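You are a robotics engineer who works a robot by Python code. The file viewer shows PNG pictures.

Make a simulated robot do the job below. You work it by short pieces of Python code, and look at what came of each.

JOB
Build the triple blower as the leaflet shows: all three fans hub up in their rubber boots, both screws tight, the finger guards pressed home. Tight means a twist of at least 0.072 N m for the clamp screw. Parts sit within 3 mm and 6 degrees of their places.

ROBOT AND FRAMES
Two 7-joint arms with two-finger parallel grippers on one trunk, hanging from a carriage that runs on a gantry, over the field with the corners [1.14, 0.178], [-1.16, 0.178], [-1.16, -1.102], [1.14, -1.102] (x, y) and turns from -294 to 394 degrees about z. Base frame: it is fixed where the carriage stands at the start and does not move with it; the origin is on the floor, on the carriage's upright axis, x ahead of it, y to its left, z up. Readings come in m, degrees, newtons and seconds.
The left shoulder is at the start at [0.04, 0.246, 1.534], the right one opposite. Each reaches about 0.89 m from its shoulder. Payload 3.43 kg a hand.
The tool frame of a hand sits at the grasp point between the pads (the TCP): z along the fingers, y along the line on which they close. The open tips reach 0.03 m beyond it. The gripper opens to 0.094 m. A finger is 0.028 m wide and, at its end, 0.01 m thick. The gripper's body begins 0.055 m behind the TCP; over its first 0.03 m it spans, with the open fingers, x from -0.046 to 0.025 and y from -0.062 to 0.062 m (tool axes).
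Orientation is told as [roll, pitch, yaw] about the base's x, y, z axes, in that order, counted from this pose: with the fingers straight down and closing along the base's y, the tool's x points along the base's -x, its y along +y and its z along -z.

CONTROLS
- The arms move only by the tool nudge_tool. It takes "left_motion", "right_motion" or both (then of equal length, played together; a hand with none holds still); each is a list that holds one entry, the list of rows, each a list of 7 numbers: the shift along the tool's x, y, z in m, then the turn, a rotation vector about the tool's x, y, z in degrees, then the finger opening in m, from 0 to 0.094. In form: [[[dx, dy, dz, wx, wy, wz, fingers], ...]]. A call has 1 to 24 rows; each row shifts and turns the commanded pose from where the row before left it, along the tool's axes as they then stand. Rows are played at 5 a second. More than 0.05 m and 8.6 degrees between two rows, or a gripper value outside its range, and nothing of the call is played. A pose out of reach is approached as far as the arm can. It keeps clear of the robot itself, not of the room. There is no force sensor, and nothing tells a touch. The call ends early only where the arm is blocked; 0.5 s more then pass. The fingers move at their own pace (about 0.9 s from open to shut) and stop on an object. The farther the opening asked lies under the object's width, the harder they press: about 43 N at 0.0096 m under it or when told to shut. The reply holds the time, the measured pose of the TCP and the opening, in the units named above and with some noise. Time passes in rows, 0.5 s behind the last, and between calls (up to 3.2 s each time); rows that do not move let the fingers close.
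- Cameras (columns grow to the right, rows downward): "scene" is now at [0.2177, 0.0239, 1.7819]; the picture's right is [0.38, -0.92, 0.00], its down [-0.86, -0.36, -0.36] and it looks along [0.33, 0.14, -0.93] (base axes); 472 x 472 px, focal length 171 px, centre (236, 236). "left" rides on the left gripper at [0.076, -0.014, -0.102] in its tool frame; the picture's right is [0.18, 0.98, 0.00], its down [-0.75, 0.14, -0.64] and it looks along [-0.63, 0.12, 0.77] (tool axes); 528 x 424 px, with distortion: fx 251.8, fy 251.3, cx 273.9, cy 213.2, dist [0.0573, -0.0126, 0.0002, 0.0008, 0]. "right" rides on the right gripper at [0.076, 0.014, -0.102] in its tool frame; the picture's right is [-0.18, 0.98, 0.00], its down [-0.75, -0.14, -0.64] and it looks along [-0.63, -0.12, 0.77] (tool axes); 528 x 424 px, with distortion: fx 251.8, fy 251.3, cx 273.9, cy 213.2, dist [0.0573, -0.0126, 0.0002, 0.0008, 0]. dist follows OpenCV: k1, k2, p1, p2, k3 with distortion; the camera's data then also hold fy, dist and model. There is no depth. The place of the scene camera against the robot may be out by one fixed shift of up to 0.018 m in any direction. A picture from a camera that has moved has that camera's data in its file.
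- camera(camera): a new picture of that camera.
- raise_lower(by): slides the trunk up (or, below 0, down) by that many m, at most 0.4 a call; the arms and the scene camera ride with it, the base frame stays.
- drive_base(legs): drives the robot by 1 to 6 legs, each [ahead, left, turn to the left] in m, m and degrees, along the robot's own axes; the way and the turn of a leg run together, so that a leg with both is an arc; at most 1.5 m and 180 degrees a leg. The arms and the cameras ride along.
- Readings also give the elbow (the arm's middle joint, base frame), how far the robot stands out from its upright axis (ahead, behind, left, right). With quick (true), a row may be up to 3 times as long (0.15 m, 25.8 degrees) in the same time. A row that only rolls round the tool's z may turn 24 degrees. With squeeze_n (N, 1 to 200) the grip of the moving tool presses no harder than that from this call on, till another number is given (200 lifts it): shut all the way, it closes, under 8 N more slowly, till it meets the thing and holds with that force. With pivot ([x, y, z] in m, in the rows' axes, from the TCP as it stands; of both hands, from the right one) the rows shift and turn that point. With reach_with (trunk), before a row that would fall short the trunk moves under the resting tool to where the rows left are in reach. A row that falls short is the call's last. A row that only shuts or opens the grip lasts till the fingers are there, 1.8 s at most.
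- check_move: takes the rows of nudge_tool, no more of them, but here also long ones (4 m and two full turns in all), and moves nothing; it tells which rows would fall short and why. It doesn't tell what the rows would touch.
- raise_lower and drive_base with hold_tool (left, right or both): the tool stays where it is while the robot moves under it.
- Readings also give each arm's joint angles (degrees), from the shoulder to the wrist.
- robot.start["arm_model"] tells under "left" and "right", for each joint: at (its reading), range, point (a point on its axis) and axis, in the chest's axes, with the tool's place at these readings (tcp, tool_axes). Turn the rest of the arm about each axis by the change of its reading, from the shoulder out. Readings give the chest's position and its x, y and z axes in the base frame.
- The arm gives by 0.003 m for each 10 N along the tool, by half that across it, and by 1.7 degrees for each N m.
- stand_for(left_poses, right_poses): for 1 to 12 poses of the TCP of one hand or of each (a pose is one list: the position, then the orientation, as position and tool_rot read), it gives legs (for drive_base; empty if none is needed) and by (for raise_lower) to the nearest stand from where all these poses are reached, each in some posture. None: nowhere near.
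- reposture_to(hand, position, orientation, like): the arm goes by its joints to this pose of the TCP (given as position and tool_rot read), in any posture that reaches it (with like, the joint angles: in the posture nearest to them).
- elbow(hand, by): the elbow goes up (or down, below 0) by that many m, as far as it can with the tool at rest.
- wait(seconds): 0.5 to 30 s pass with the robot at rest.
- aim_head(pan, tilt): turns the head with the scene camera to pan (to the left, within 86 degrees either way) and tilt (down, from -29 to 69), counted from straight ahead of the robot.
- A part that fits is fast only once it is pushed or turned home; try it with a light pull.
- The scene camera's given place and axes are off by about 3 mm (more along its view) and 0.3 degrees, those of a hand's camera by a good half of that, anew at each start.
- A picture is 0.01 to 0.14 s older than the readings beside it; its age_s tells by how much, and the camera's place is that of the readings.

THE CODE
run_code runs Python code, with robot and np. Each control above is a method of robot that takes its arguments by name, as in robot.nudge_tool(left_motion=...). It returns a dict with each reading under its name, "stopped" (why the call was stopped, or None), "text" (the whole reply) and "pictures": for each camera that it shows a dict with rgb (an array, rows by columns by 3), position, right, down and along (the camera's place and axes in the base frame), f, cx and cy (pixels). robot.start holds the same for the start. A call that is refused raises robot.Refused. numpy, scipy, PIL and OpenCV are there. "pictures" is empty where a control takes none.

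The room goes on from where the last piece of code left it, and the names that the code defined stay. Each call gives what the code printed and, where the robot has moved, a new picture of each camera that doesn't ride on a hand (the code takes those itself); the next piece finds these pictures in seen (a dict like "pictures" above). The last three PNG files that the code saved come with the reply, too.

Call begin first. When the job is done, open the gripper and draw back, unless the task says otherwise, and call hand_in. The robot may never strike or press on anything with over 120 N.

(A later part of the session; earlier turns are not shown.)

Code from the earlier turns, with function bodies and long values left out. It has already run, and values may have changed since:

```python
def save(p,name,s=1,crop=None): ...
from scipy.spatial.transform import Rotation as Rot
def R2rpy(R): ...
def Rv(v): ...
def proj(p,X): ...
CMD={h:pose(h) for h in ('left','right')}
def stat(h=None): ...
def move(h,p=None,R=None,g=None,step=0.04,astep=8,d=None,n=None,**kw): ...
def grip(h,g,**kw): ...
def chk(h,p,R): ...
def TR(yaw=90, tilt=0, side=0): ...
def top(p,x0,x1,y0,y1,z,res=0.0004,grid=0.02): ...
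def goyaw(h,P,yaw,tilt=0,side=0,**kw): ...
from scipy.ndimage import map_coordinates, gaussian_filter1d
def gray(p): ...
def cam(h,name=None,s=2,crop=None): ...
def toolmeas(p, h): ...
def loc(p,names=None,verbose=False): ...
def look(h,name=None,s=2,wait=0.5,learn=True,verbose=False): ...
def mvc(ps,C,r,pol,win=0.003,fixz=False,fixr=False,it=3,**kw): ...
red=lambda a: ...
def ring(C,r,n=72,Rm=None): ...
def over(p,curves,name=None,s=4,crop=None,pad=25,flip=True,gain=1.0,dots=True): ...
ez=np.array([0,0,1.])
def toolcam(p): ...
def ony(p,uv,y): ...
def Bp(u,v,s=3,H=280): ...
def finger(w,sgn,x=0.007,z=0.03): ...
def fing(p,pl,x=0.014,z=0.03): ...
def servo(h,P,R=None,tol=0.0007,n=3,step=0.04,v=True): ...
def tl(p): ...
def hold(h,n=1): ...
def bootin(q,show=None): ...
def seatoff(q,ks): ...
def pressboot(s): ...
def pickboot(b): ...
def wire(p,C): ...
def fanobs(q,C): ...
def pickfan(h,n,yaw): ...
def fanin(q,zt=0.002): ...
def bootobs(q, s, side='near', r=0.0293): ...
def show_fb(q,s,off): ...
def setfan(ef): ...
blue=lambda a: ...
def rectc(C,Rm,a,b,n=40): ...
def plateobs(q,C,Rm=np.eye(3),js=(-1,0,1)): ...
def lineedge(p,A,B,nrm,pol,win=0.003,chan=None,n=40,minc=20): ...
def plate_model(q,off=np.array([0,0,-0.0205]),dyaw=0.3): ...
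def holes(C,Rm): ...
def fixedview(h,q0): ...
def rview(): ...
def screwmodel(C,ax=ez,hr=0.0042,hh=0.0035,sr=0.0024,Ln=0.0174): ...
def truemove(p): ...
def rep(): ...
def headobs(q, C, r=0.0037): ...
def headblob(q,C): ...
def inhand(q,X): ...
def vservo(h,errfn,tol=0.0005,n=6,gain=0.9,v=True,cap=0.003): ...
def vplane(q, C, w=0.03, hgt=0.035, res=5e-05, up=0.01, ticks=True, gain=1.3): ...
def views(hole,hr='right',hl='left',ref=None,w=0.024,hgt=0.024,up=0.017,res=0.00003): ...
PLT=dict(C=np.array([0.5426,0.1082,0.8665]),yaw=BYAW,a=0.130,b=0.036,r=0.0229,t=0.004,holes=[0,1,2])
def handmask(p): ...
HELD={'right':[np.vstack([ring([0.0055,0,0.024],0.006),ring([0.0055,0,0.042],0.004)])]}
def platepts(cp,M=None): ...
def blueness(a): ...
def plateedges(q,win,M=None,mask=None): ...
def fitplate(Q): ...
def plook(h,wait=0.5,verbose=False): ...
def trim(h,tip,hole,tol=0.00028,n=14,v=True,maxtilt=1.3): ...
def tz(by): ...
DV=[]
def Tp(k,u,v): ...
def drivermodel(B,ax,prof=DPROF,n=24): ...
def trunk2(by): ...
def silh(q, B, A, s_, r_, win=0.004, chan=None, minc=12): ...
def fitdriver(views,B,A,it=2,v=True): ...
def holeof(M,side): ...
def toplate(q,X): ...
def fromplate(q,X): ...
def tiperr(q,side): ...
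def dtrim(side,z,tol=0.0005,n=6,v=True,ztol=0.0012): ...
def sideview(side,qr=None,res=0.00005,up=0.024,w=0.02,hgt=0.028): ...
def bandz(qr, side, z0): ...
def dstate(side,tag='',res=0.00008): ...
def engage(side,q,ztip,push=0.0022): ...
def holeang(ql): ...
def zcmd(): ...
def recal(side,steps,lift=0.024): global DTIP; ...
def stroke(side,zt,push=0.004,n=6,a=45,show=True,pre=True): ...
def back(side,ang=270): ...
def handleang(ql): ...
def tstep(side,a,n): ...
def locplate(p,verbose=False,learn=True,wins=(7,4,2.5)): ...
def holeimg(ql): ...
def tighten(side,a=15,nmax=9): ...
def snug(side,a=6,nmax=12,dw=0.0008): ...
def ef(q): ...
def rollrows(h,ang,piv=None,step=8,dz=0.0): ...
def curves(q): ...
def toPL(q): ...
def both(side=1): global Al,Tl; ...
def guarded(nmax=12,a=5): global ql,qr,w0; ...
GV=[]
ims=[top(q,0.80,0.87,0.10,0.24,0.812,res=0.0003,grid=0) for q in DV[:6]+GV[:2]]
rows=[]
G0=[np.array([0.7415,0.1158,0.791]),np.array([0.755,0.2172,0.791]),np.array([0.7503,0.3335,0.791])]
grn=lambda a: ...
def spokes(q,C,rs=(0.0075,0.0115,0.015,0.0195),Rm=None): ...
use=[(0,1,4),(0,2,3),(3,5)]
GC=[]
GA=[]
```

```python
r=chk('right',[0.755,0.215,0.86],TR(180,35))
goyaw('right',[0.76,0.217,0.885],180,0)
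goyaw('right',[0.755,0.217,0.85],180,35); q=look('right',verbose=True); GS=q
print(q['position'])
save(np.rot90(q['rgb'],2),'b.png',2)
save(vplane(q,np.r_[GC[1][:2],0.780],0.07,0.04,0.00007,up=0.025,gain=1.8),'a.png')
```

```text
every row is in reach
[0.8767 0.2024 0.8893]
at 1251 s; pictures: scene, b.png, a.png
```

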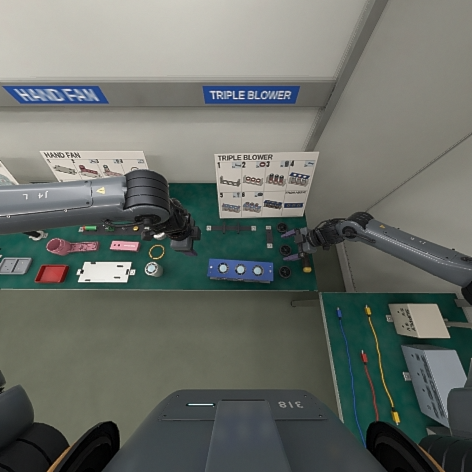

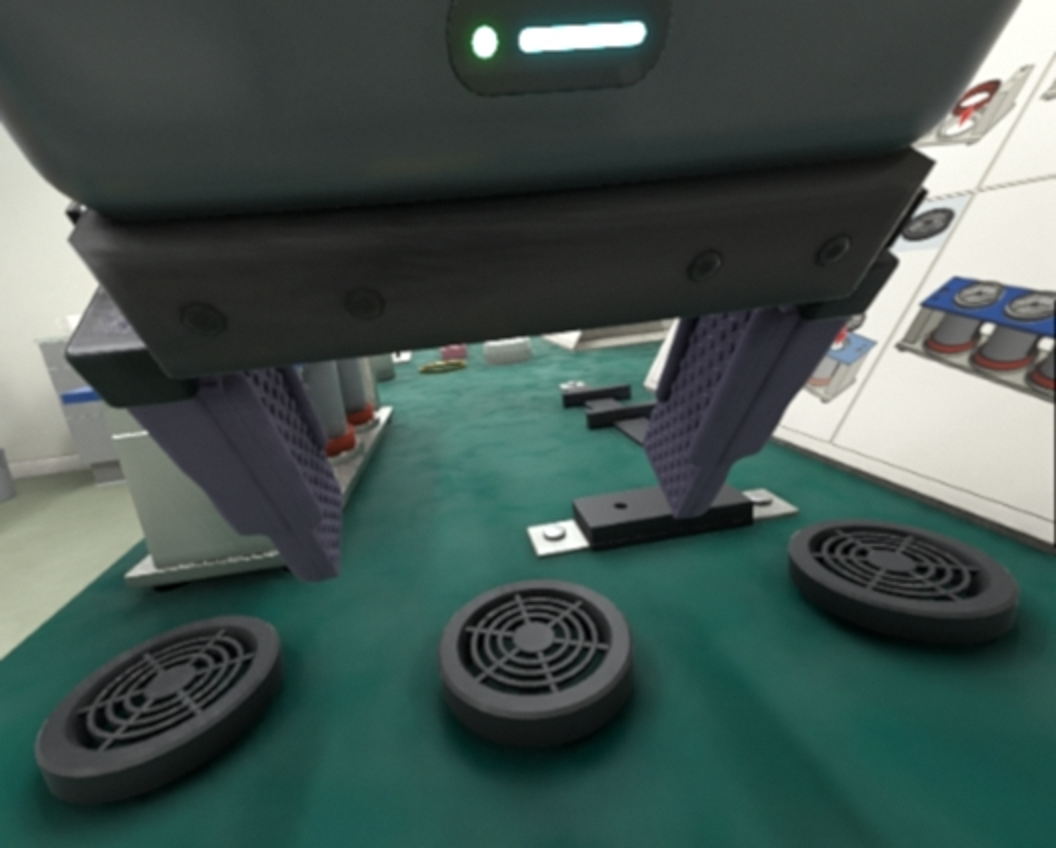

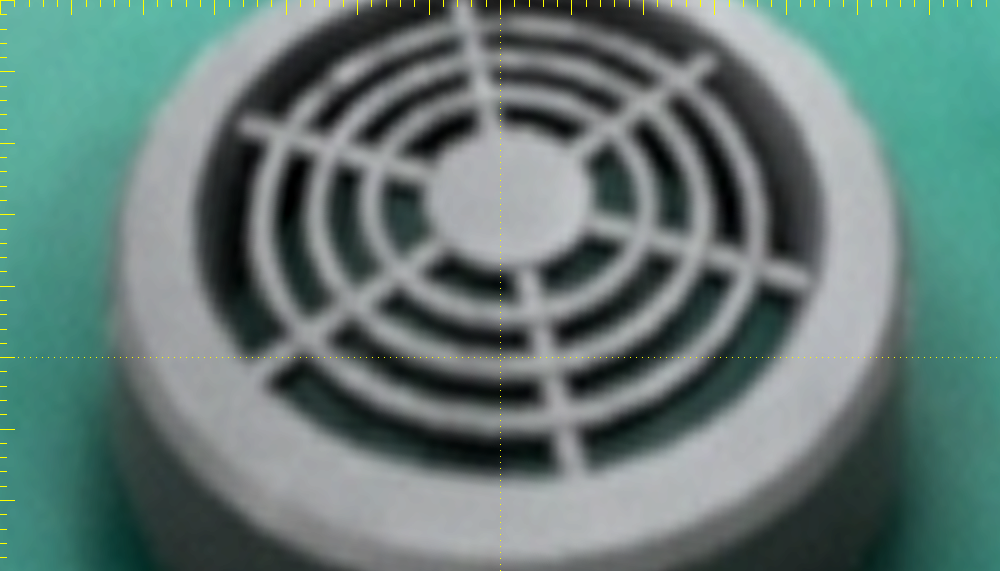

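```python
GC=[np.r_[c[:2],0.7912] for c in GC]
cs=[]
for C in GC:
    for z,r in ((0.7912,0.0265),(0.7902,0.0275),(0.7835,0.0275),(0.780,0.0229)):
        cs.append(ring(np.r_[C[:2],z],r,36))
a=over(GS,cs[4:8],s=8,pad=6,gain=1.8); b=over(GS,cs[8:12],s=7,pad=6,gain=1.8)
H_=max(a.shape[0],b.shape[0]); pad=lambda i:np.pad(i,((0,H_-i.shape[0]),(0,0),(0,0)))
save(np.hstack([pad(a),pad(b)]),'a.png',0.9)
goyaw('right',[0.7545,0.2178,0.87],183.4,0,g=0.075)
def gmeas(q,C):
    o=mvc([q],C,0.0217,+1,win=0.003,fixz=True,side='near',half=110)
    o2=mvc([q],o[0],0.006,-1,win=0.002,fixz=True)
    return o2[0],o,o2
q=look('right',verbose=True); print(gmeas(q,GC[1]),q['tool'][0])
```

```text
loc ['h2'] [ 0.52 -0.32 -0.55 -0.01 -0.01 -0.  ]
(array([0.7541, 0.2179, 0.7912]), (array([0.7536, 0.2181, 0.7912]), np.float64(0.02186), 0.09, 60), (array([0.7541, 0.2179, 0.7912]), np.float64(0.00589), 0.09, 60)) [0.7547 0.2175 0.87  ]
at 1253 s; pictures: scene, a.png
```

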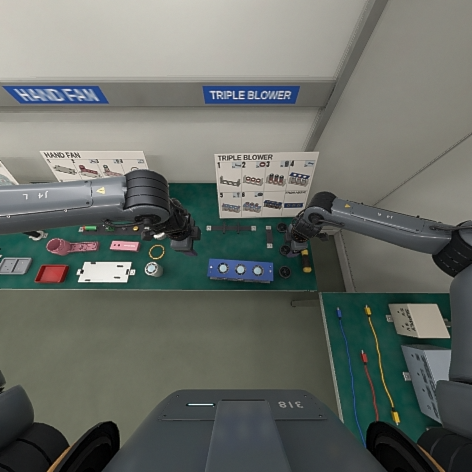

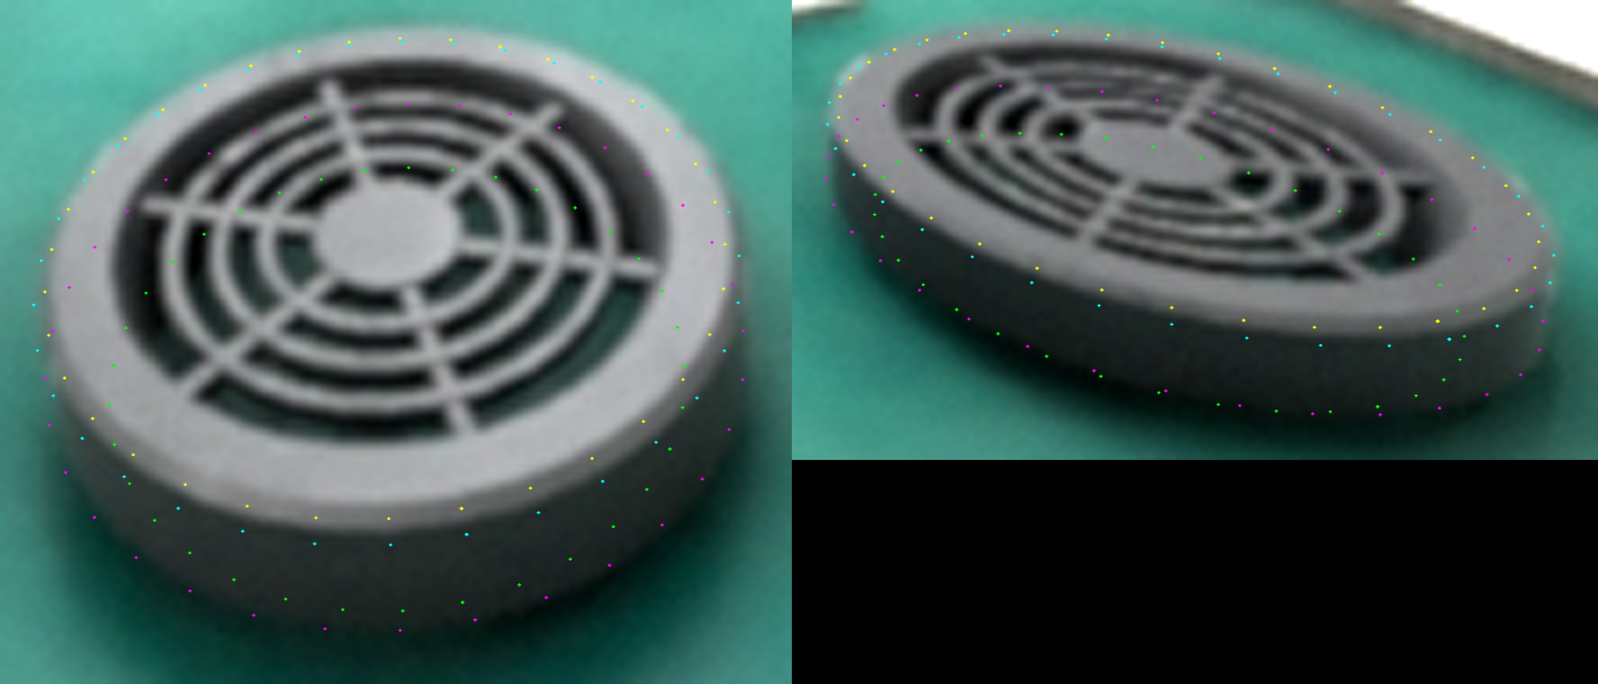

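```python
def gdown(i,yaw):
    C=GC[i].copy()
    goyaw('right',np.r_[C[:2],0.835],yaw,0,g=0.075,step=0.02)
    q=look('right',learn=False); c,o,o2=gmeas(q,C); e=c-q['tool'][0]; print('at 835',(e*1000).round(2),o[1:],o2[1:],q['feat'])
    if np.abs(e[:2]).max()>0.005: raise RuntimeError('guard not where expected')
    move('right',d=[e[0],e[1],0.8145-q['tool'][0][2]],step=0.006)
    for k in range(4):
        q=look('right',learn=False); c,o,o2=gmeas(q,C); e=c-q['tool'][0]; e[2]=0.8145-q['tool'][0][2]; print('need',(e*1000).round(2),o[1:],o2[1:],q['feat'])
        if np.abs(e).max()>0.004: raise RuntimeError('guard not where expected')
        if abs(e[0])<0.0012 and abs(e[1])<0.0008 and abs(e[2])<0.0006: break
        move('right',d=e*0.8)
    over(q,[ring(c+ez*0.0008,0.0265,36),ring(c,0.006,12)],'a.png',s=5,pad=40,gain=1.5); return q
q=gdown(1,183.4)
```

```text
at 835 [ -1.08   0.56 -44.11] (np.float64(0.02197), 0.09, 60) (np.float64(0.00594), 0.08, 60) []
need [ 0.22 -0.38 -0.4 ] (np.float64(0.02198), 0.19, 59) (np.float64(0.00593), 0.07, 60) []
at 1256 s; pictures: scene, a.png
```

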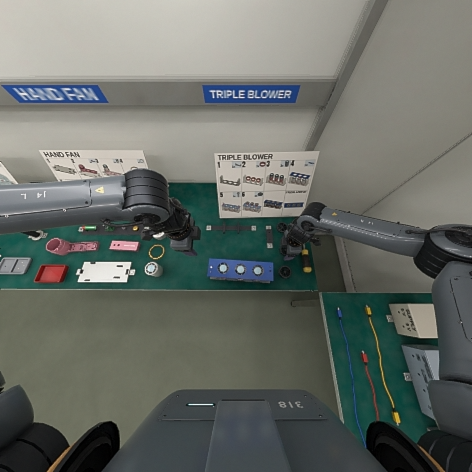

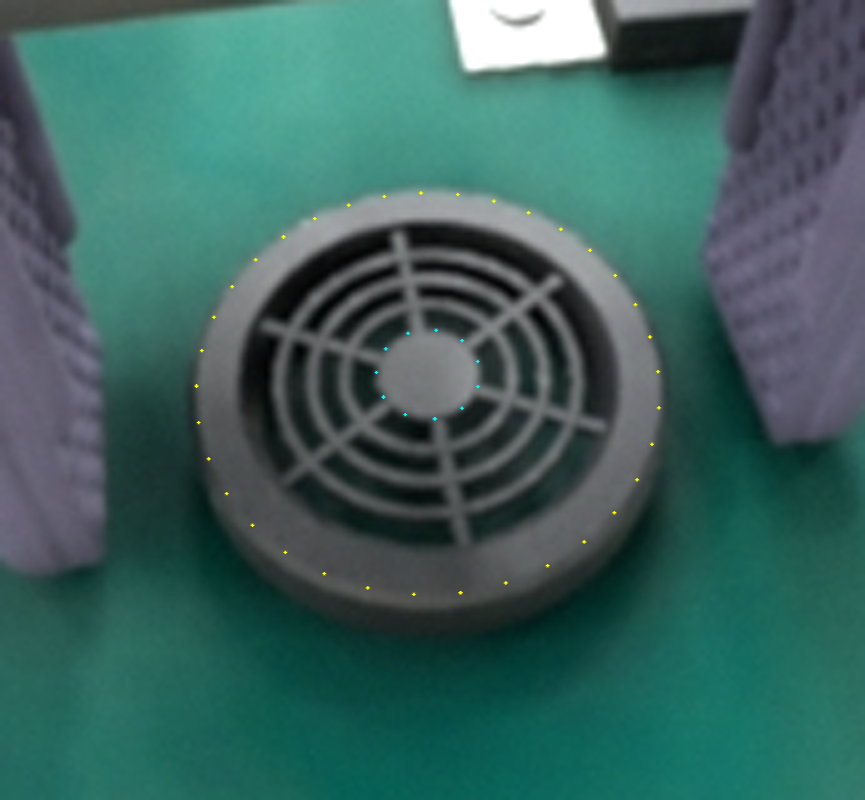

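```python
def gin(q,z0=-0.0237,v=True):
    # guard in the upright tool frame (x,y,z = -xt, yt, -zt): hub centre
    t=tl(q); C=np.array([0,0,z0])
    o=mvc([t],C,0.006,-1,win=0.003,fixz=True,mask=False)
    o1=mvc([t],o[0]+ez*0.0008,0.0217,+1,win=0.0015,fixz=True,side='near',half=100,mask=False)
    o2=mvc([t],o[0]+ez*0.0008,0.0217,+1,win=0.0015,fixz=True,side='far',half=70,mask=False)
    a=spokes(t,o[0])
    if v: print('in hand hub',(o[0]*1000).round(2),o[1:],'rim near',(o1[0]*1000).round(2),o1[1:],'far',(o2[0]*1000).round(2),o2[1:],'spokes',a,'w',q['w'])
    return o[0],a
def gpick():
    grip('right',0,squeeze_n=32); hold('right',2)
    q=look('right',learn=False); z0=0.7912-q['tool'][0][2]; print('z',q['tool'][0][2]); gin(q,z0)
    move('right',d=[0,0,0.03],step=0.01)
    q=look('right',learn=False); c,a=gin(q,z0)
    over(tl(q),[ring(c+ez*0.0008,0.0265,36),ring(c,0.006,12),ring(c-ez*0.0072,0.0275,36)],'a.png',s=5,pad=40,gain=1.5)
    return c,a
gc,ga=gpick()
```

```text
z 0.8149428762120758
in hand hub [ -0.06   0.17 -23.74] (np.float64(0.00591), 0.09, 60) rim near [  0.37   0.05 -22.94] (np.float64(0.02184), 0.3, 59) far [ -0.22   0.11 -22.94] (np.float64(0.02191), 0.05, 60) spokes 0.1 w 0.054
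in hand hub [ -0.13   0.11 -23.74] (np.float64(0.00566), 0.08, 49) rim near [ -0.14   0.19 -22.94] (np.float64(0.02187), 0.12, 42) far [ -0.22   0.09 -22.94] (np.float64(0.02193), 0.05, 60) spokes 0.0 w 0.054
at 1260 s; pictures: scene, a.png
```

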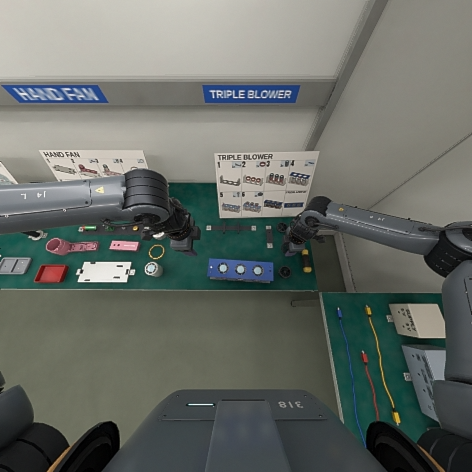

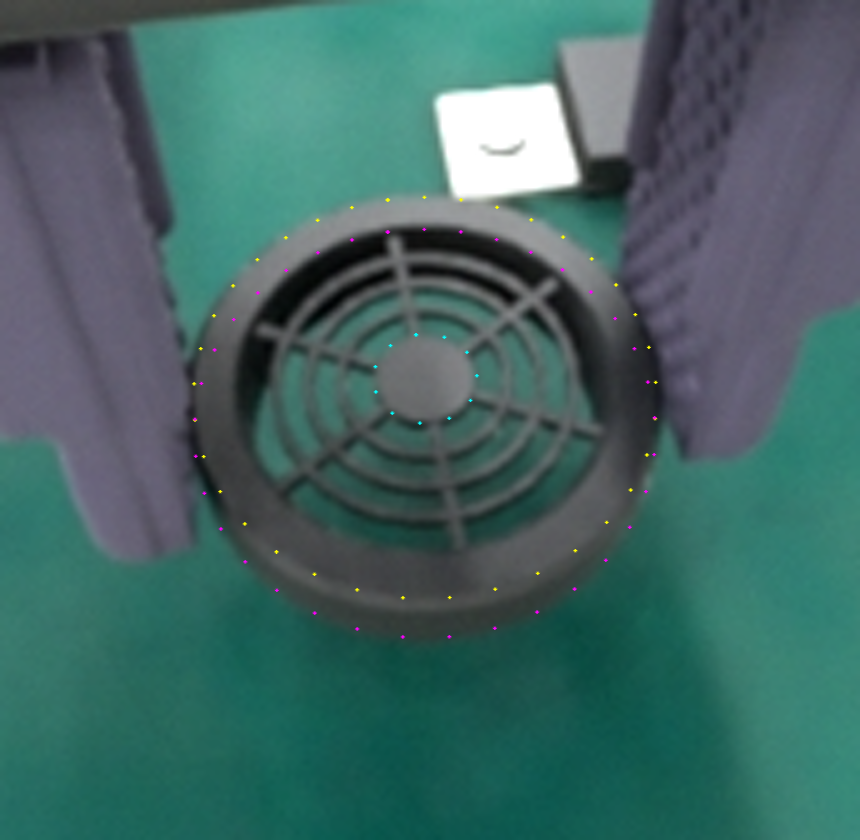

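```python
print(PLT)
move('left',[0.25,0.13,1.07],TR(0))
def setheld(c):
    ct=np.array([-c[0],c[1],-c[2]]); HELD['right']=[np.vstack([ring(ct-ez*0.001,0.0278,24),ring(ct+ez*0.0075,0.0278,24),ring(ct+ez*0.012,0.023,24)])]
setheld(gc)
move('right',d=[0,0,0.095])
def gtarget(k): return PLT['C']+Rv([0,0,PLT['yaw']])[:,0]*0.07*k
goyaw('right',gtarget(-1)+ez*0.06,180+PLT['yaw']-ga)
q=plook('right',verbose=True); q=plook('right',verbose=True); print(PLT)
over(q,[rectc(q['M']['C'],Rv([0,0,q['M']['yaw']]),0.13,0.036)]+[ring(fromplate(q,[0.07*k,0,0]),0.0229,36) for k in (-1,0,1)],'a.png',s=2.5,crop=(60,0,500,290)); stat()
```

```text
{'C': array([0.5435, 0.1115, 0.8669]), 'yaw': np.float64(-3.6735013733056427), 'a': 0.13, 'b': 0.03607, 'r': 0.0229, 't': 0.004, 'holes': [0, 1, 2]}
locplate right [-0.06 -0.04  0.26 -0.    0.   -0.    0.53  0.32  0.11] [11 37 11] res 0.07
locplate right [-0.05 -0.04  0.28 -0.    0.   -0.    0.46  0.32  0.05] [12 38 11] res 0.1
{'C': array([0.5438, 0.1116, 0.8669]), 'yaw': np.float64(-3.575637907876605), 'a': 0.13, 'b': 0.03607, 'r': 0.0229, 't': 0.004, 'holes': [0, 1, 2]}
left [0.2483, 0.1326, 1.0682] [0.1, -0.3, 0.1] w 0.0602 q [121.2, 57.1, -123.6, 127.4, -74.5, 9.1, 66.2] err mm [-1.7  2.6 -1.8]
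right [0.4749, 0.1169, 0.9287] [0.4, 0.2, 176.2] w 0.054 q [88.3, -1.6, -109.6, 95.3, -70.8, -3.1, 100.8] err mm [1.2 1.  1.8]
at 1266 s; pictures: scene, a.png
```

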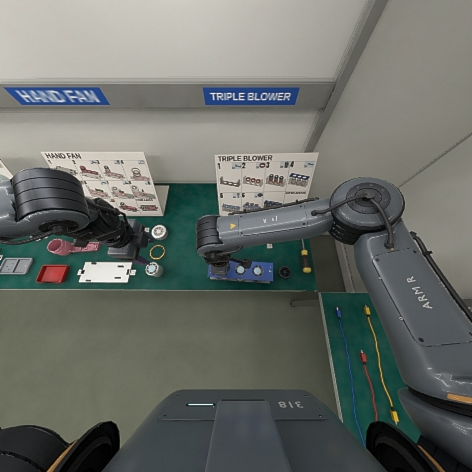

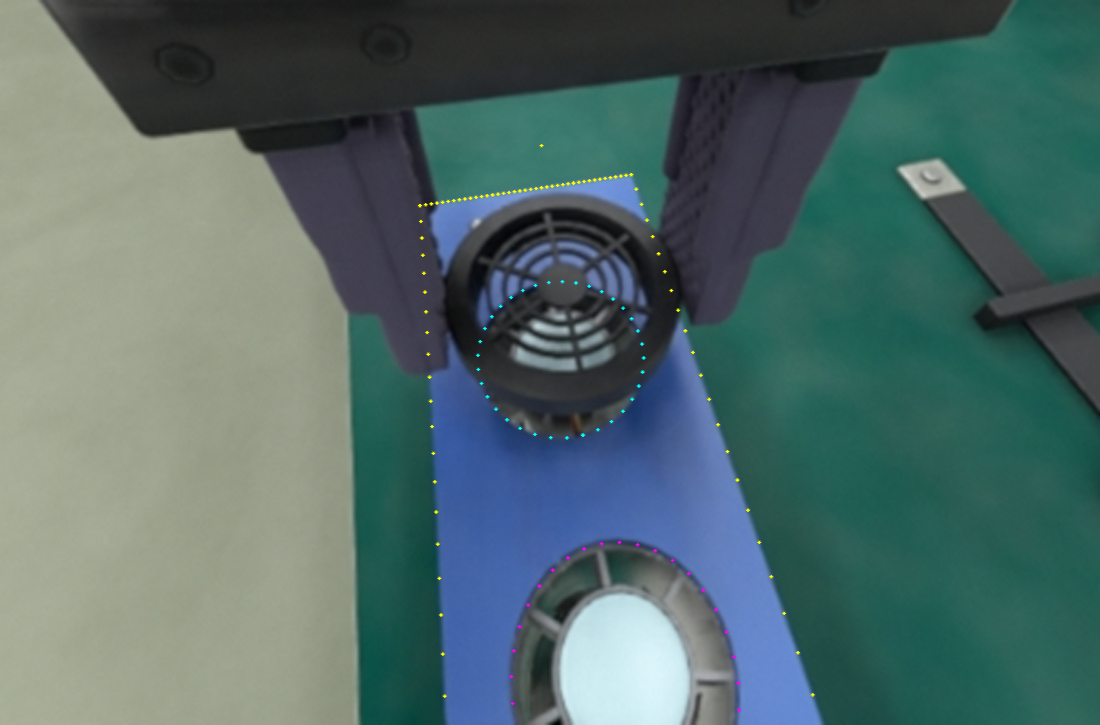

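```python
def gerr(q,k,c):
    P,R=q['tool']; hub=P+R@np.array([-c[0],c[1],-c[2]]); bot=hub+R[:,2]*0.0112
    return toplate(q,bot)-[0.07*k,0,0]
def gtrim(k,c,z,tol=0.00035,n=8):
    for i in range(n):
        q=plook('right'); e=-gerr(q,k,c)+ez*z
        print('  off',(-e*1000).round(2),q['feat'],round(q['res'],2),R2rpy(q['tool'][1]).round(2))
        if not q['feat'] or q['res']>0.3 or np.abs(e[:2]).max()>0.005: raise RuntimeError('not located')
        if (np.abs(e[:2]).max()<tol and abs(e[2])<0.001) or i==n-1: return q
        e=Rv([0,0,PLT['yaw']])@e; e[:2]*=0.75
        if abs(e[2])<0.001: e[2]=0
        Rw=TR(180+q['M']['yaw']-ga); dr=Rot.from_matrix(Rw@q['tool'][1].T).as_rotvec(degrees=True)
        move('right',d=e,R=(Rv(dr*0.7)@CMD['right'][1] if np.abs(dr).max()>0.3 else None),step=0.008)
q=gtrim(-1,gc,0.003)
gin(q,gc[2])
over(q,[ring(fromplate(q,[-0.07,0,0]),0.0275,36),ring(fromplate(q,[0,0,0]),0.0229,36)],'a.png',s=3,crop=(160,0,420,290))
```

```text
off [ 0.59  0.42 23.16] ['plate59'] 0.06 [  0.32   0.22 176.21]
  off [0.16 0.44 0.62] ['plate62'] 0.09 [ -0.03   0.1  176.19]
  off [0.26 0.61 0.76] ['plate62'] 0.08 [ -0.03   0.1  176.18]
  off [ 0.2  -0.45  0.51] ['plate62'] 0.11 [ -0.1    0.12 176.22]
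  off [ 0.16 -0.39  0.57] ['plate62'] 0.09 [ -0.1    0.13 176.22]
  off [ 0.11 -0.44  0.51] ['plate62'] 0.09 [ -0.1    0.13 176.22]
  off [ 0.03  0.52 -0.53] ['plate60'] 0.08 [ -0.12   0.11 176.24]
  off [ 0.14 -0.54 -0.57] ['plate61'] 0.08 [ -0.04   0.15 176.2 ]
in hand hub [  0.18   0.14 -23.74] (np.float64(0.0058), 0.09, 57) rim near [  0.49   0.29 -22.94] (np.float64(0.02153), 0.2, 32) far [ -0.16   0.07 -22.94] (np.float64(0.02192), 0.05, 60) spokes 0.1 w 0.054
at 1273 s; pictures: scene, a.png
```

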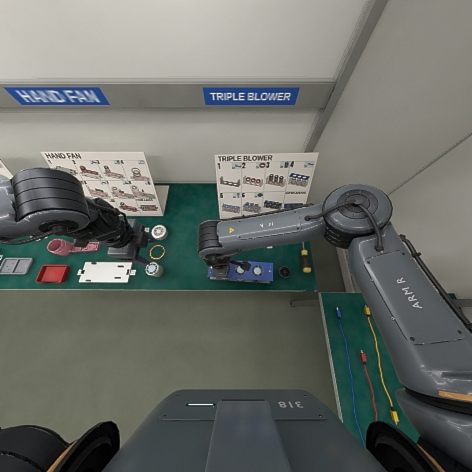

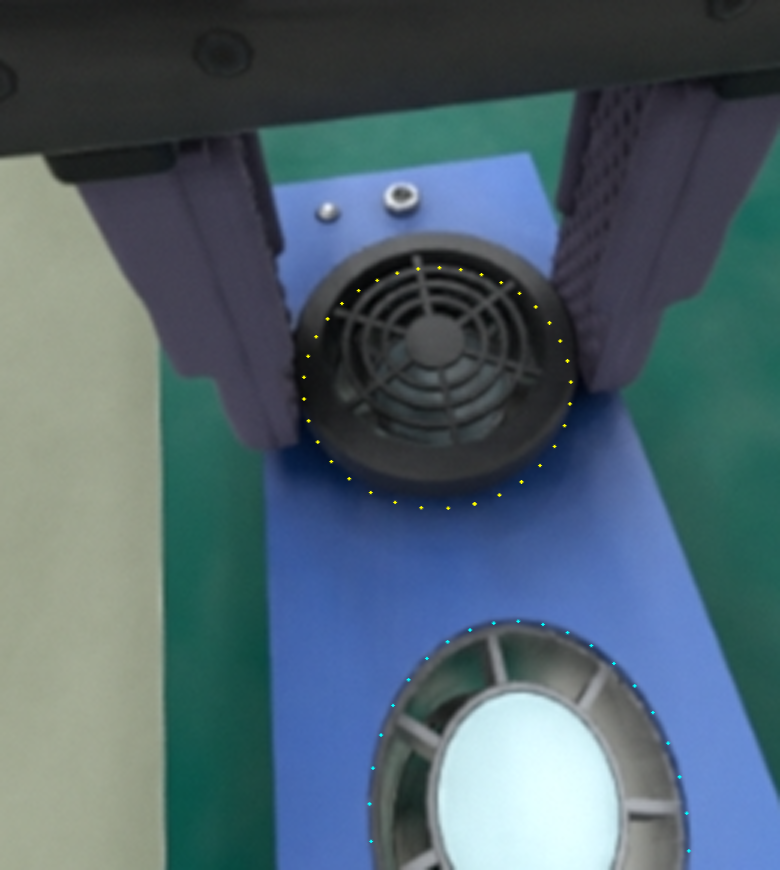

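```python
def gstep(k,c,by,tag=''):
    global ZC
    tz(by); ZC+=by
    q=plook('right',0.0); e=gerr(q,k,c); 
    c2,a=gin(q,c[2],False)
    print(tag,'cmd %.1f'%(ZC*1000),'is',(e*1000).round(2),'hub in hand',((c2-c)*1000).round(2)[:2],'rpy',R2rpy(q['tool'][1]).round(2),'plate',(q['M']['C'][:2]*1000).round(1),round(q['M']['yaw'],2),'w',q['w'])
    return q,e
ZC=gerr(q,-1,gc)[2]
for i in range(4):
    q,e=gstep(-1,gc,-0.002)
    if e[2]-ZC>0.003: break
over(q,[ring(fromplate(q,[-0.07,0,0]),0.0275,36),ring(fromplate(q,[0,0,0]),0.0229,36)],'a.png',s=3,crop=(160,0,420,290))
```

```text
cmd 0.4 is [ 0.2  -0.62  0.42] hub in hand [0.33 0.  ] rpy [ -0.11   0.08 176.17] plate [542.7 112. ] -3.66 w 0.054
 cmd -1.6 is [ 0.23 -0.48 -1.45] hub in hand [ 0.29 -0.01] rpy [ -0.11   0.11 176.18] plate [543.5 112. ] -3.7 w 0.054
 cmd -3.6 is [ 0.54 -0.48 -3.39] hub in hand [0.1  0.14] rpy [ -0.12   0.12 176.15] plate [543.5 112.2] -3.65 w 0.054
 cmd -5.6 is [-0.7   0.01 -3.59] hub in hand [ 0.83 -0.59] rpy [  0.18   0.07 176.21] plate [543.5 111.4] -3.67 w 0.054
at 1278 s; pictures: scene, a.png
```

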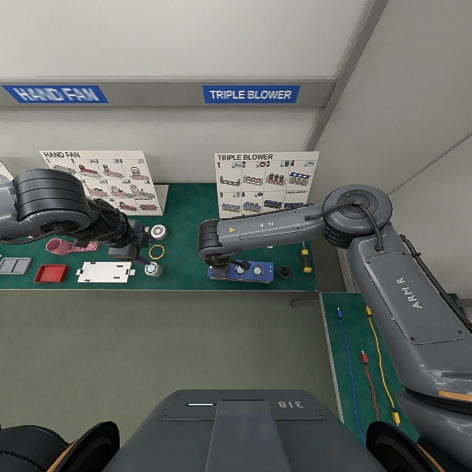

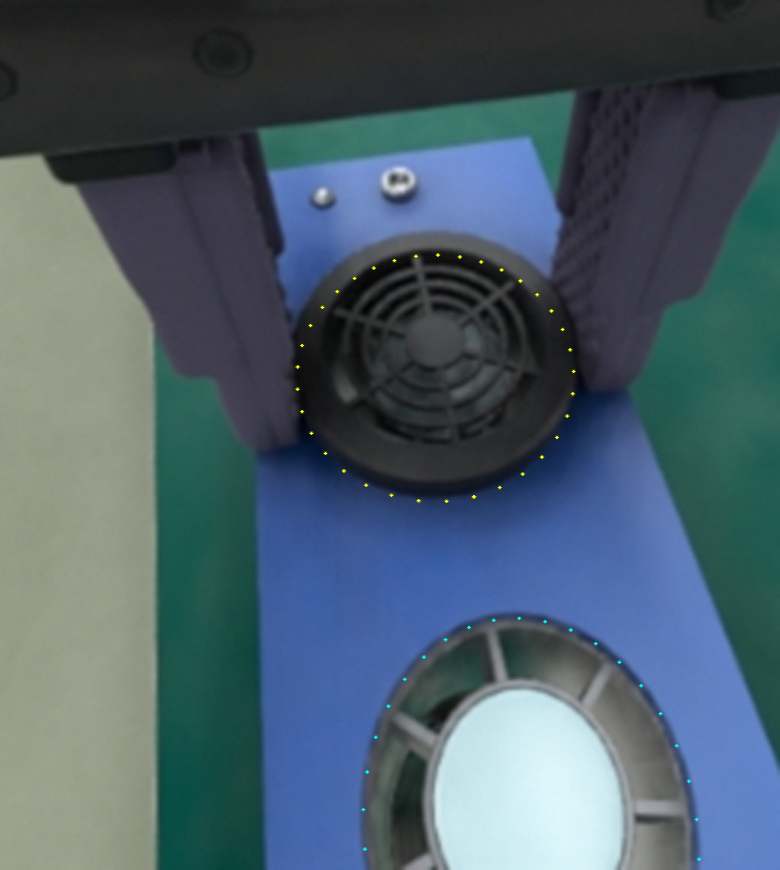

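```python
for i in range(4):
    q,e=gstep(-1,gc,-0.002)
    if e[2]-ZC>0.007: break
over(q,[ring(fromplate(q,[-0.07,0,0]),0.0275,36),ring(fromplate(q,[0,0,0]),0.0229,36)],'a.png',s=3,crop=(160,0,420,290))
```

```text
cmd -7.6 is [-0.66  0.07 -3.57] hub in hand [ 0.93 -0.43] rpy [  0.15   0.13 176.26] plate [543.5 111.4] -3.57 w 0.054
 cmd -9.6 is [-0.69  0.1  -3.61] hub in hand [ 1.04 -0.2 ] rpy [  0.2    0.15 176.26] plate [543.5 111.4] -3.58 w 0.054
 cmd -11.6 is [-0.73  0.12 -3.75] hub in hand [ 1.08 -0.11] rpy [  0.17   0.23 176.27] plate [543.5 111.4] -3.58 w 0.054
at 1281 s; pictures: scene, a.png
```

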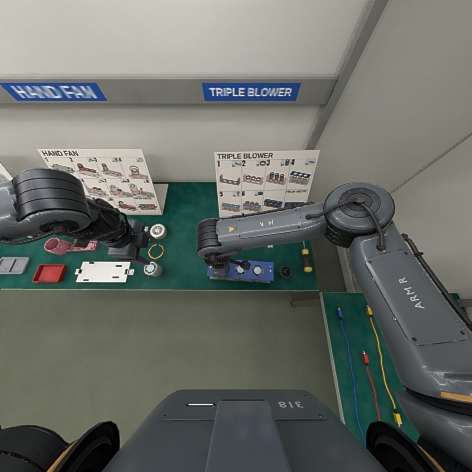

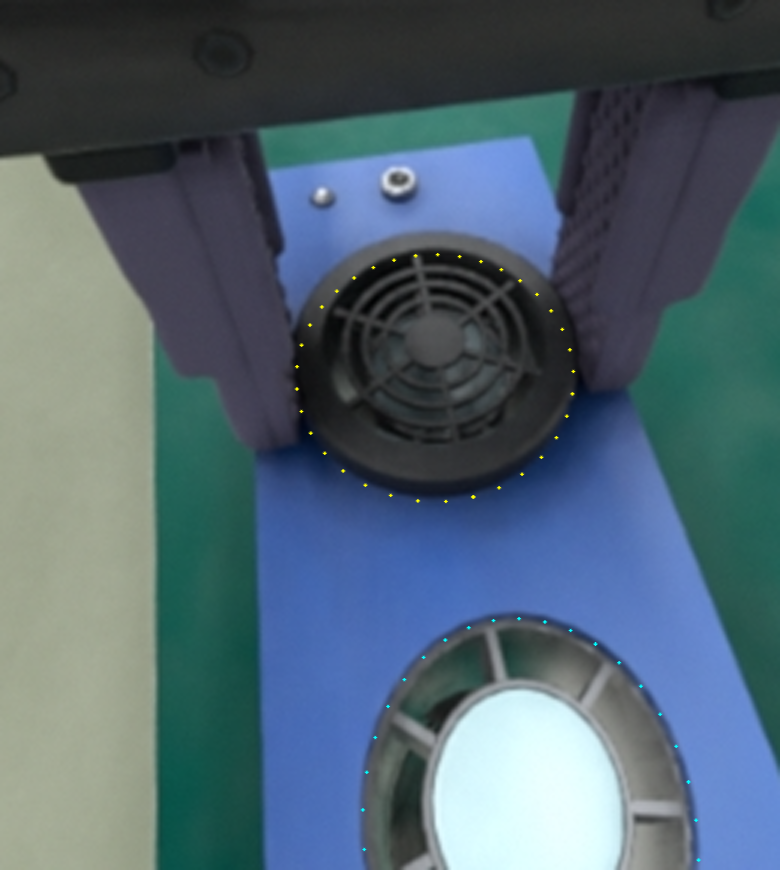

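```python
def featpx(q,X,pol=1):
    # sub-pixel place of a bright blob near the projection of X
    u=proj(q,X).ravel(); G=q['rgb'][...,0].astype(float); x0,y0=int(round(u[0]))-8,int(round(u[1]))-8
    w=np.clip(G[y0:y0+17,x0:x0+17]-np.median(G[y0:y0+17,x0:x0+17])-15,0,None); yy,xx=np.mgrid[:17,:17]
    return np.array([x0+(w*xx).sum()/w.sum(),y0+(w*yy).sum()/w.sum()])
def pull(k,ref,up=0.0025):
    global ZC
    zs=gerr(ref,k,gc)[2]
    tz(zs+0.0001-ZC); ZC=zs+0.0001; a=cam('right'); za=toolmeas(a,'right')[0][2]
    tz(up); b=cam('right'); zb=toolmeas(b,'right')[0][2]
    tz(-up); c=cam('right'); zc=toolmeas(c,'right')[0][2]
    print('tool z',[round(v*1000,2) for v in (za,zb,zc)])
    return a,b,c
a,b,c=pull(-1,q)
X=fromplate(q,[-0.118,0,0.003]); print([featpx(dict(q,rgb=p['rgb']),X).round(2) for p in (a,b,c)])
u=proj(q,X).ravel(); print('if it let go',proj(q,X-ez*0.0025).ravel()-u)
d=np.clip(128+2*(b['rgb'].astype(int)*a['rgb'].mean()/b['rgb'].mean()-a['rgb']),0,255).astype(np.uint8)
save(np.rot90(d[:290,100:480],2),'a.png',2.5)
```

```text
tool z [np.float64(898.13), np.float64(898.74), np.float64(897.8)]
[array([287.02, 229.71]), array([287.34, 229.69]), array([287.05, 229.86])]
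if it let go [-0.1343 -2.3791]
at 1285 s; pictures: scene, a.png
```

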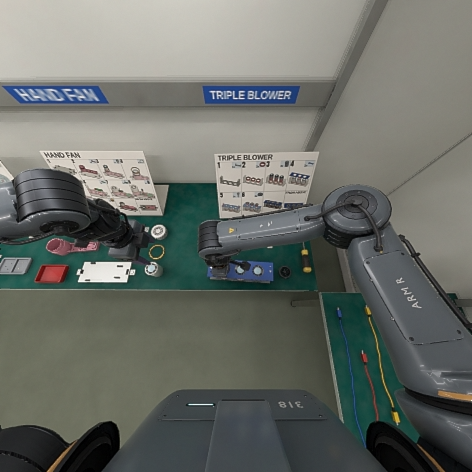

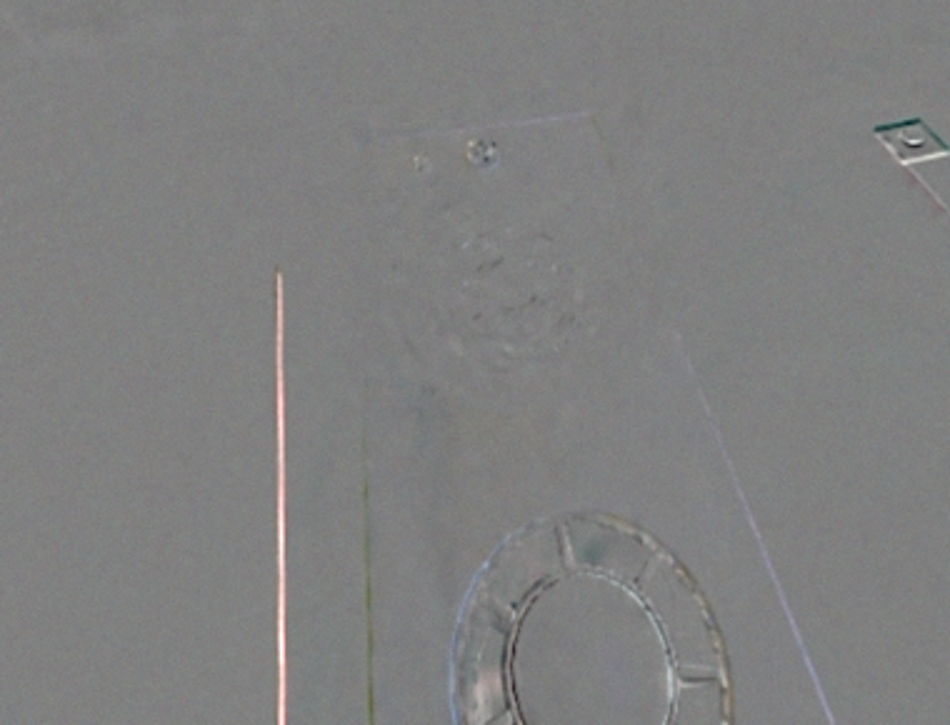

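```python
grip('right',0.07); HELD['right']=[]; PLT['holes']=[1,2]
move('right',d=[0,0,0.045],step=0.015)
q=plook('right',verbose=True); GP=[q]
C=fromplate(q,[-0.07,0,0.0072])
over(q,[ring(C+ez*0.0008,0.0265,36),ring(C,0.006,12),ring(C-ez*0.0072,0.0275,36)],'b.png',s=6,pad=25,gain=1.6)
goyaw('right',[0.70,0.25,0.945],181); goyaw('right',np.r_[GC[2][:2],0.88],180+GA[2],g=0.075)
q=look('right',verbose=True); print(gmeas(q,GC[2])); stat('right')
q=gdown(2,180+GA[2])
```

```text
locplate right [ 0.06 -0.04 -0.14 -0.   -0.   -0.   -0.57  0.34  0.18] [ 0 56 30] res 0.09
loc ['h1'] [-0.07  0.2   0.03  0.    0.   -0.  ]
(array([0.7496, 0.334 , 0.7912]), (array([0.7492, 0.334 , 0.7912]), np.float64(0.02184), 0.12, 60), (array([0.7496, 0.334 , 0.7912]), np.float64(0.00595), 0.1, 59))
right [0.7504, 0.3358, 0.8794] [0.2, 0.0, -179.2] w 0.0748 q [89.5, 21.8, -122.8, 66.6, -59.2, 12.3, 47.8] err mm [ 0.5  1.4 -0.4]
at 835 [ -0.42  -0.96 -42.96] (np.float64(0.02179), 0.23, 60) (np.float64(0.00592), 0.08, 58) []
need [-0.83  0.51 -1.66] (np.float64(0.02204), 0.19, 59) (np.float64(0.00595), 0.07, 58) []
need [0.33 0.28 0.25] (np.float64(0.02195), 0.17, 59) (np.float64(0.00591), 0.07, 57) []
at 1295 s; pictures: scene, b.png, a.png
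```

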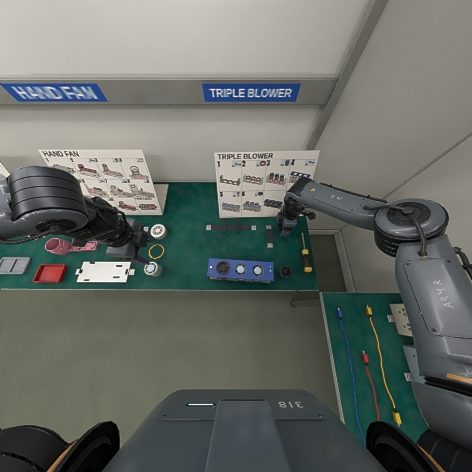

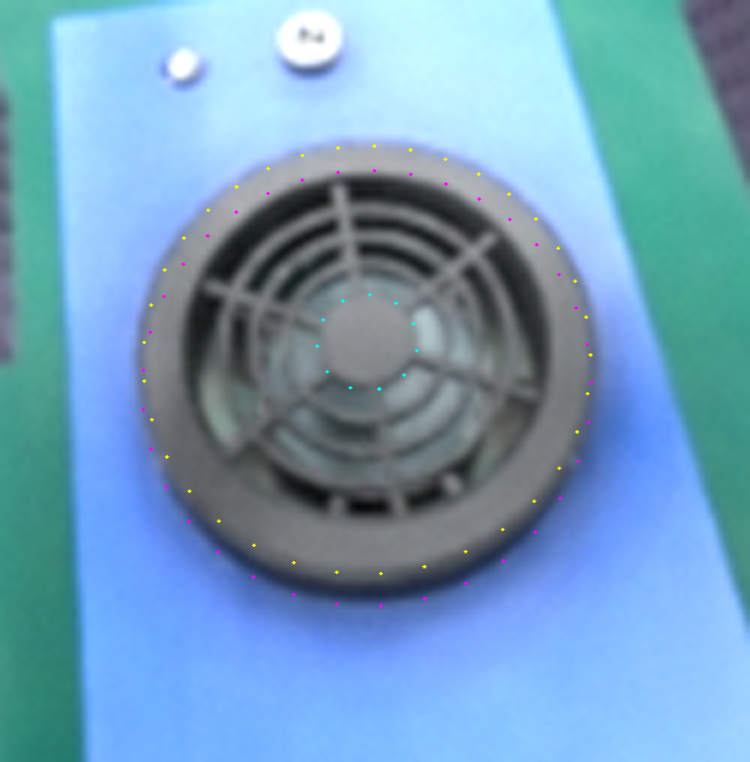

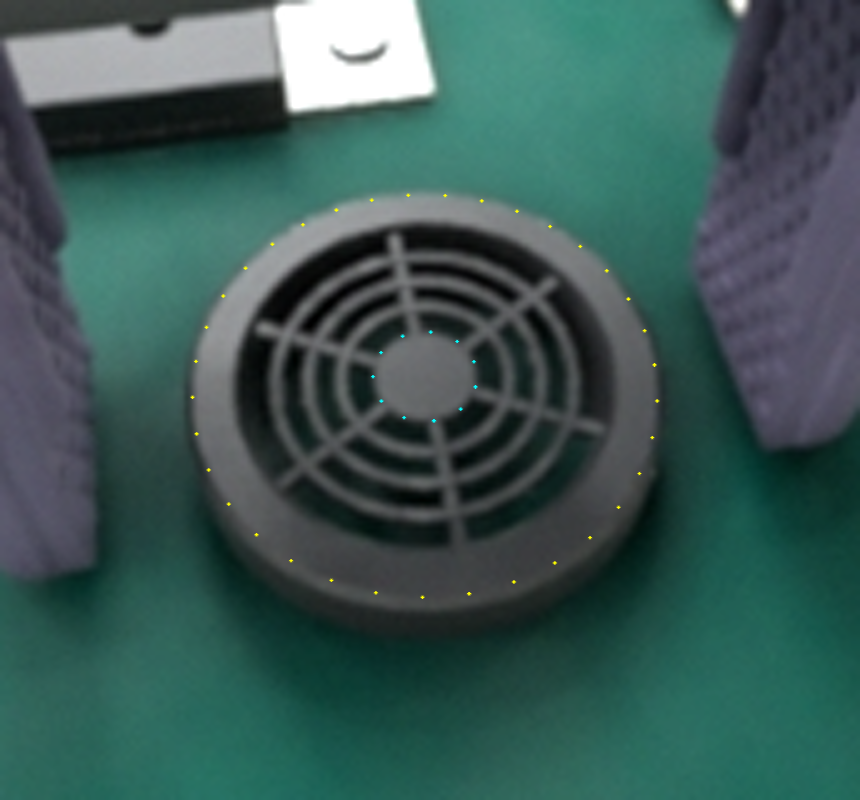

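```python
gc,ga=gpick(); setheld(gc)
if np.abs(gc[:2]).max()>0.002: raise RuntimeError('look first')
move('right',d=[0,0,0.10])
goyaw('right',gtarget(0)+ez*0.062,180+PLT['yaw']-ga)
q=plook('right',verbose=True); q=plook('right',verbose=True)
q=gtrim(0,gc,0.003,tol=0.0005,n=6)
over(q,[ring(fromplate(q,[0,0,0]),0.0275,36),ring(fromplate(q,[0.07,0,0]),0.0229,36)],'b.png',s=3,crop=(160,0,420,290))
```

```text
z 0.8141505915721494
in hand hub [  0.32   0.03 -22.95] (np.float64(0.00595), 0.09, 58) rim near [  1.01  -0.04 -22.15] (np.float64(0.02193), 0.15, 59) far [  0.27   0.25 -22.15] (np.float64(0.02194), 0.05, 60) spokes -0.5 w 0.054
in hand hub [  1.63   0.06 -22.95] (np.float64(0.0069), 0.26, 46) rim near [  0.59  -0.1  -22.15] (np.float64(0.02205), 0.16, 42) far [  0.35   0.25 -22.15] (np.float64(0.0219), 0.05, 60) spokes -0.5 w 0.054
locplate right [-0.01 -0.03  0.45  0.   -0.01 -0.    0.06  0.23  0.03] [14 46  0] res 0.11
locplate right [-0.   -0.01  0.42 -0.   -0.01 -0.    0.02  0.1   0.04] [13 45  0] res 0.12
  off [-0.29 -0.46 25.7 ] ['plate59'] 0.09 [  0.11   0.07 177.05]
  off [0.32 0.86 0.03] ['plate35'] 0.08 [  0.13   0.16 177.01]
  off [-0.72 -0.13 -0.95] ['plate34'] 0.08 [  0.11   0.05 177.03]
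  off [ 0.13  0.44 -1.02] ['plate35'] 0.1 [  0.08   0.07 177.06]
  off [-0.43  0.97  0.01] ['plate35'] 0.12 [  0.17   0.09 177.  ]
  off [ 0.24 -0.05 -0.05] ['plate35'] 0.09 [  0.13   0.04 177.06]
at 1309 s; pictures: scene, a.png, b.png
```

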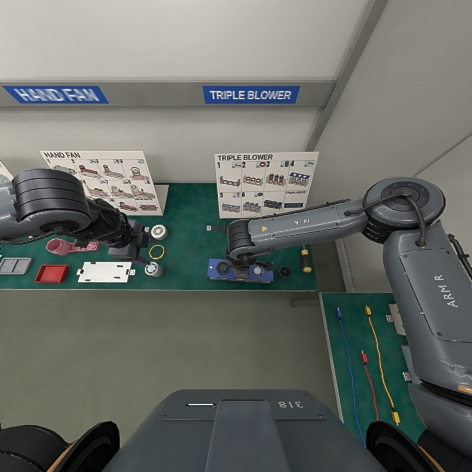

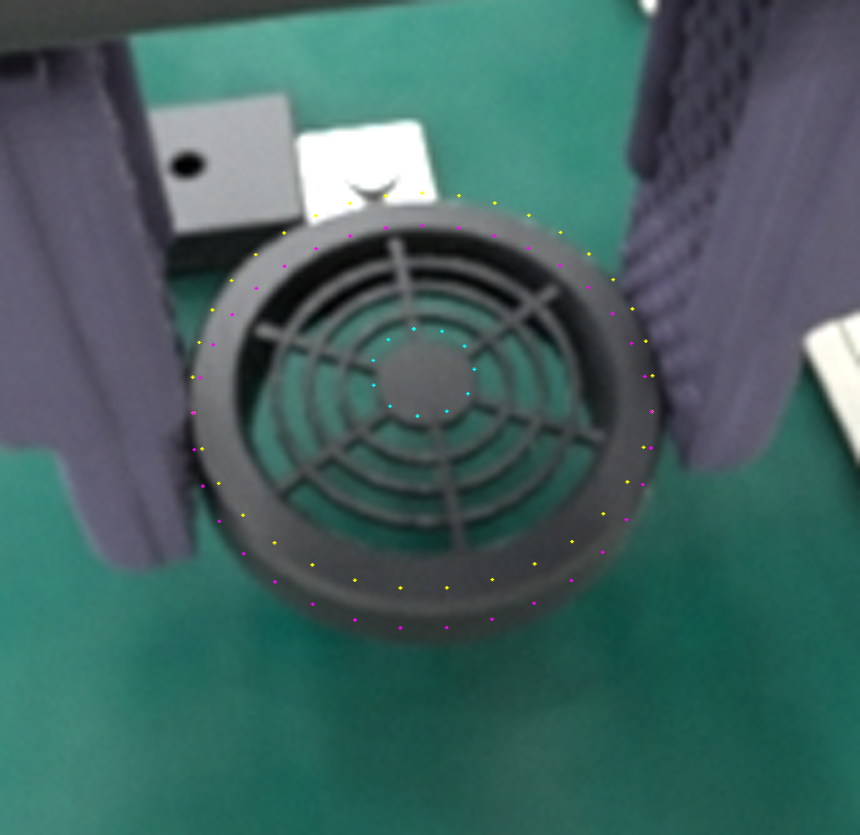

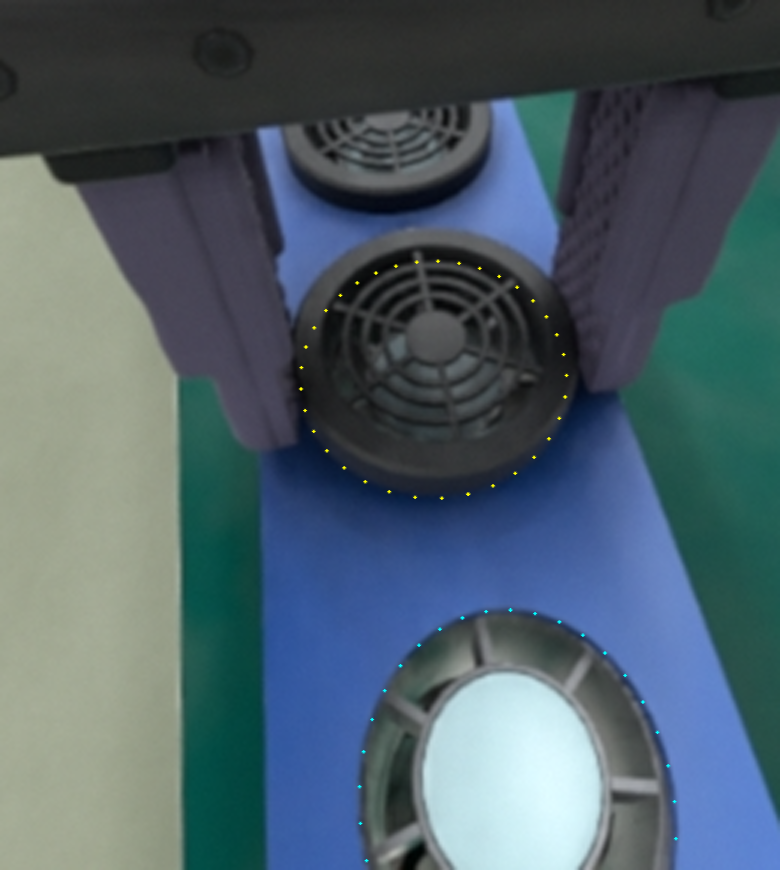

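```python
gc=np.array([0.00033,0.00015,gc[2]]); setheld(gc)
_gerr=gerr
def gerr(q,k,c): return _gerr(q,k,c)-np.array([-0.0005,0.0001,0])
q=gtrim(0,gc,0.003,tol=0.0005,n=8)
ZC=gerr(q,0,gc)[2]
for i in range(4):
    q,e=gstep(0,gc,-0.002)
    if e[2]-ZC>0.0018: break
over(q,[ring(fromplate(q,[0,0,0]),0.0275,36),ring(fromplate(q,[0.07,0,0]),0.0229,36)],'b.png',s=3,crop=(160,0,420,290))
```

```text
off [ 2.04 -0.18 -0.12] ['plate35'] 0.09 [  0.12   0.04 177.06]
  off [ 1.57 -0.33  0.83] ['plate34'] 0.07 [  0.06   0.11 176.98]
  off [ 0.52 -0.38  0.91] ['plate36'] 0.1 [  0.15   0.07 177.04]
  off [ 0.61 -0.33  0.93] ['plate35'] 0.09 [  0.15   0.07 177.04]
  off [-1.31  0.58  0.8 ] ['plate35'] 0.1 [  0.13   0.09 177.08]
  off [-0.02  0.66  0.87] ['plate35'] 0.08 [  0.1    0.09 177.03]
  off [ 0.03 -0.39  0.76] ['plate34'] 0.08 [  0.12   0.06 177.04]
 cmd 1.8 is [-0.16 -0.13  1.17] hub in hand [ 0.17 -0.19] rpy [  0.1    0.07 177.04] plate [543.3 111.3] -3.43 w 0.054
 cmd -0.2 is [ 0.49 -0.11 -0.77] hub in hand [ 0.16 -0.12] rpy [  0.12   0.06 177.03] plate [543.3 111.8] -3.49 w 0.054
 cmd -2.2 is [ 0.15 -0.1  -2.96] hub in hand [ 0.13 -0.2 ] rpy [  0.08   0.1  177.01] plate [543.3 111.8] -3.5 w 0.054
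 cmd -4.2 is [-0.78  0.02 -4.03] hub in hand [ 0.11 -0.16] rpy [ -0.43  -0.01 177.04] plate [543.3 111.7] -3.47 w 0.054
at 1320 s; pictures: scene, b.png
```

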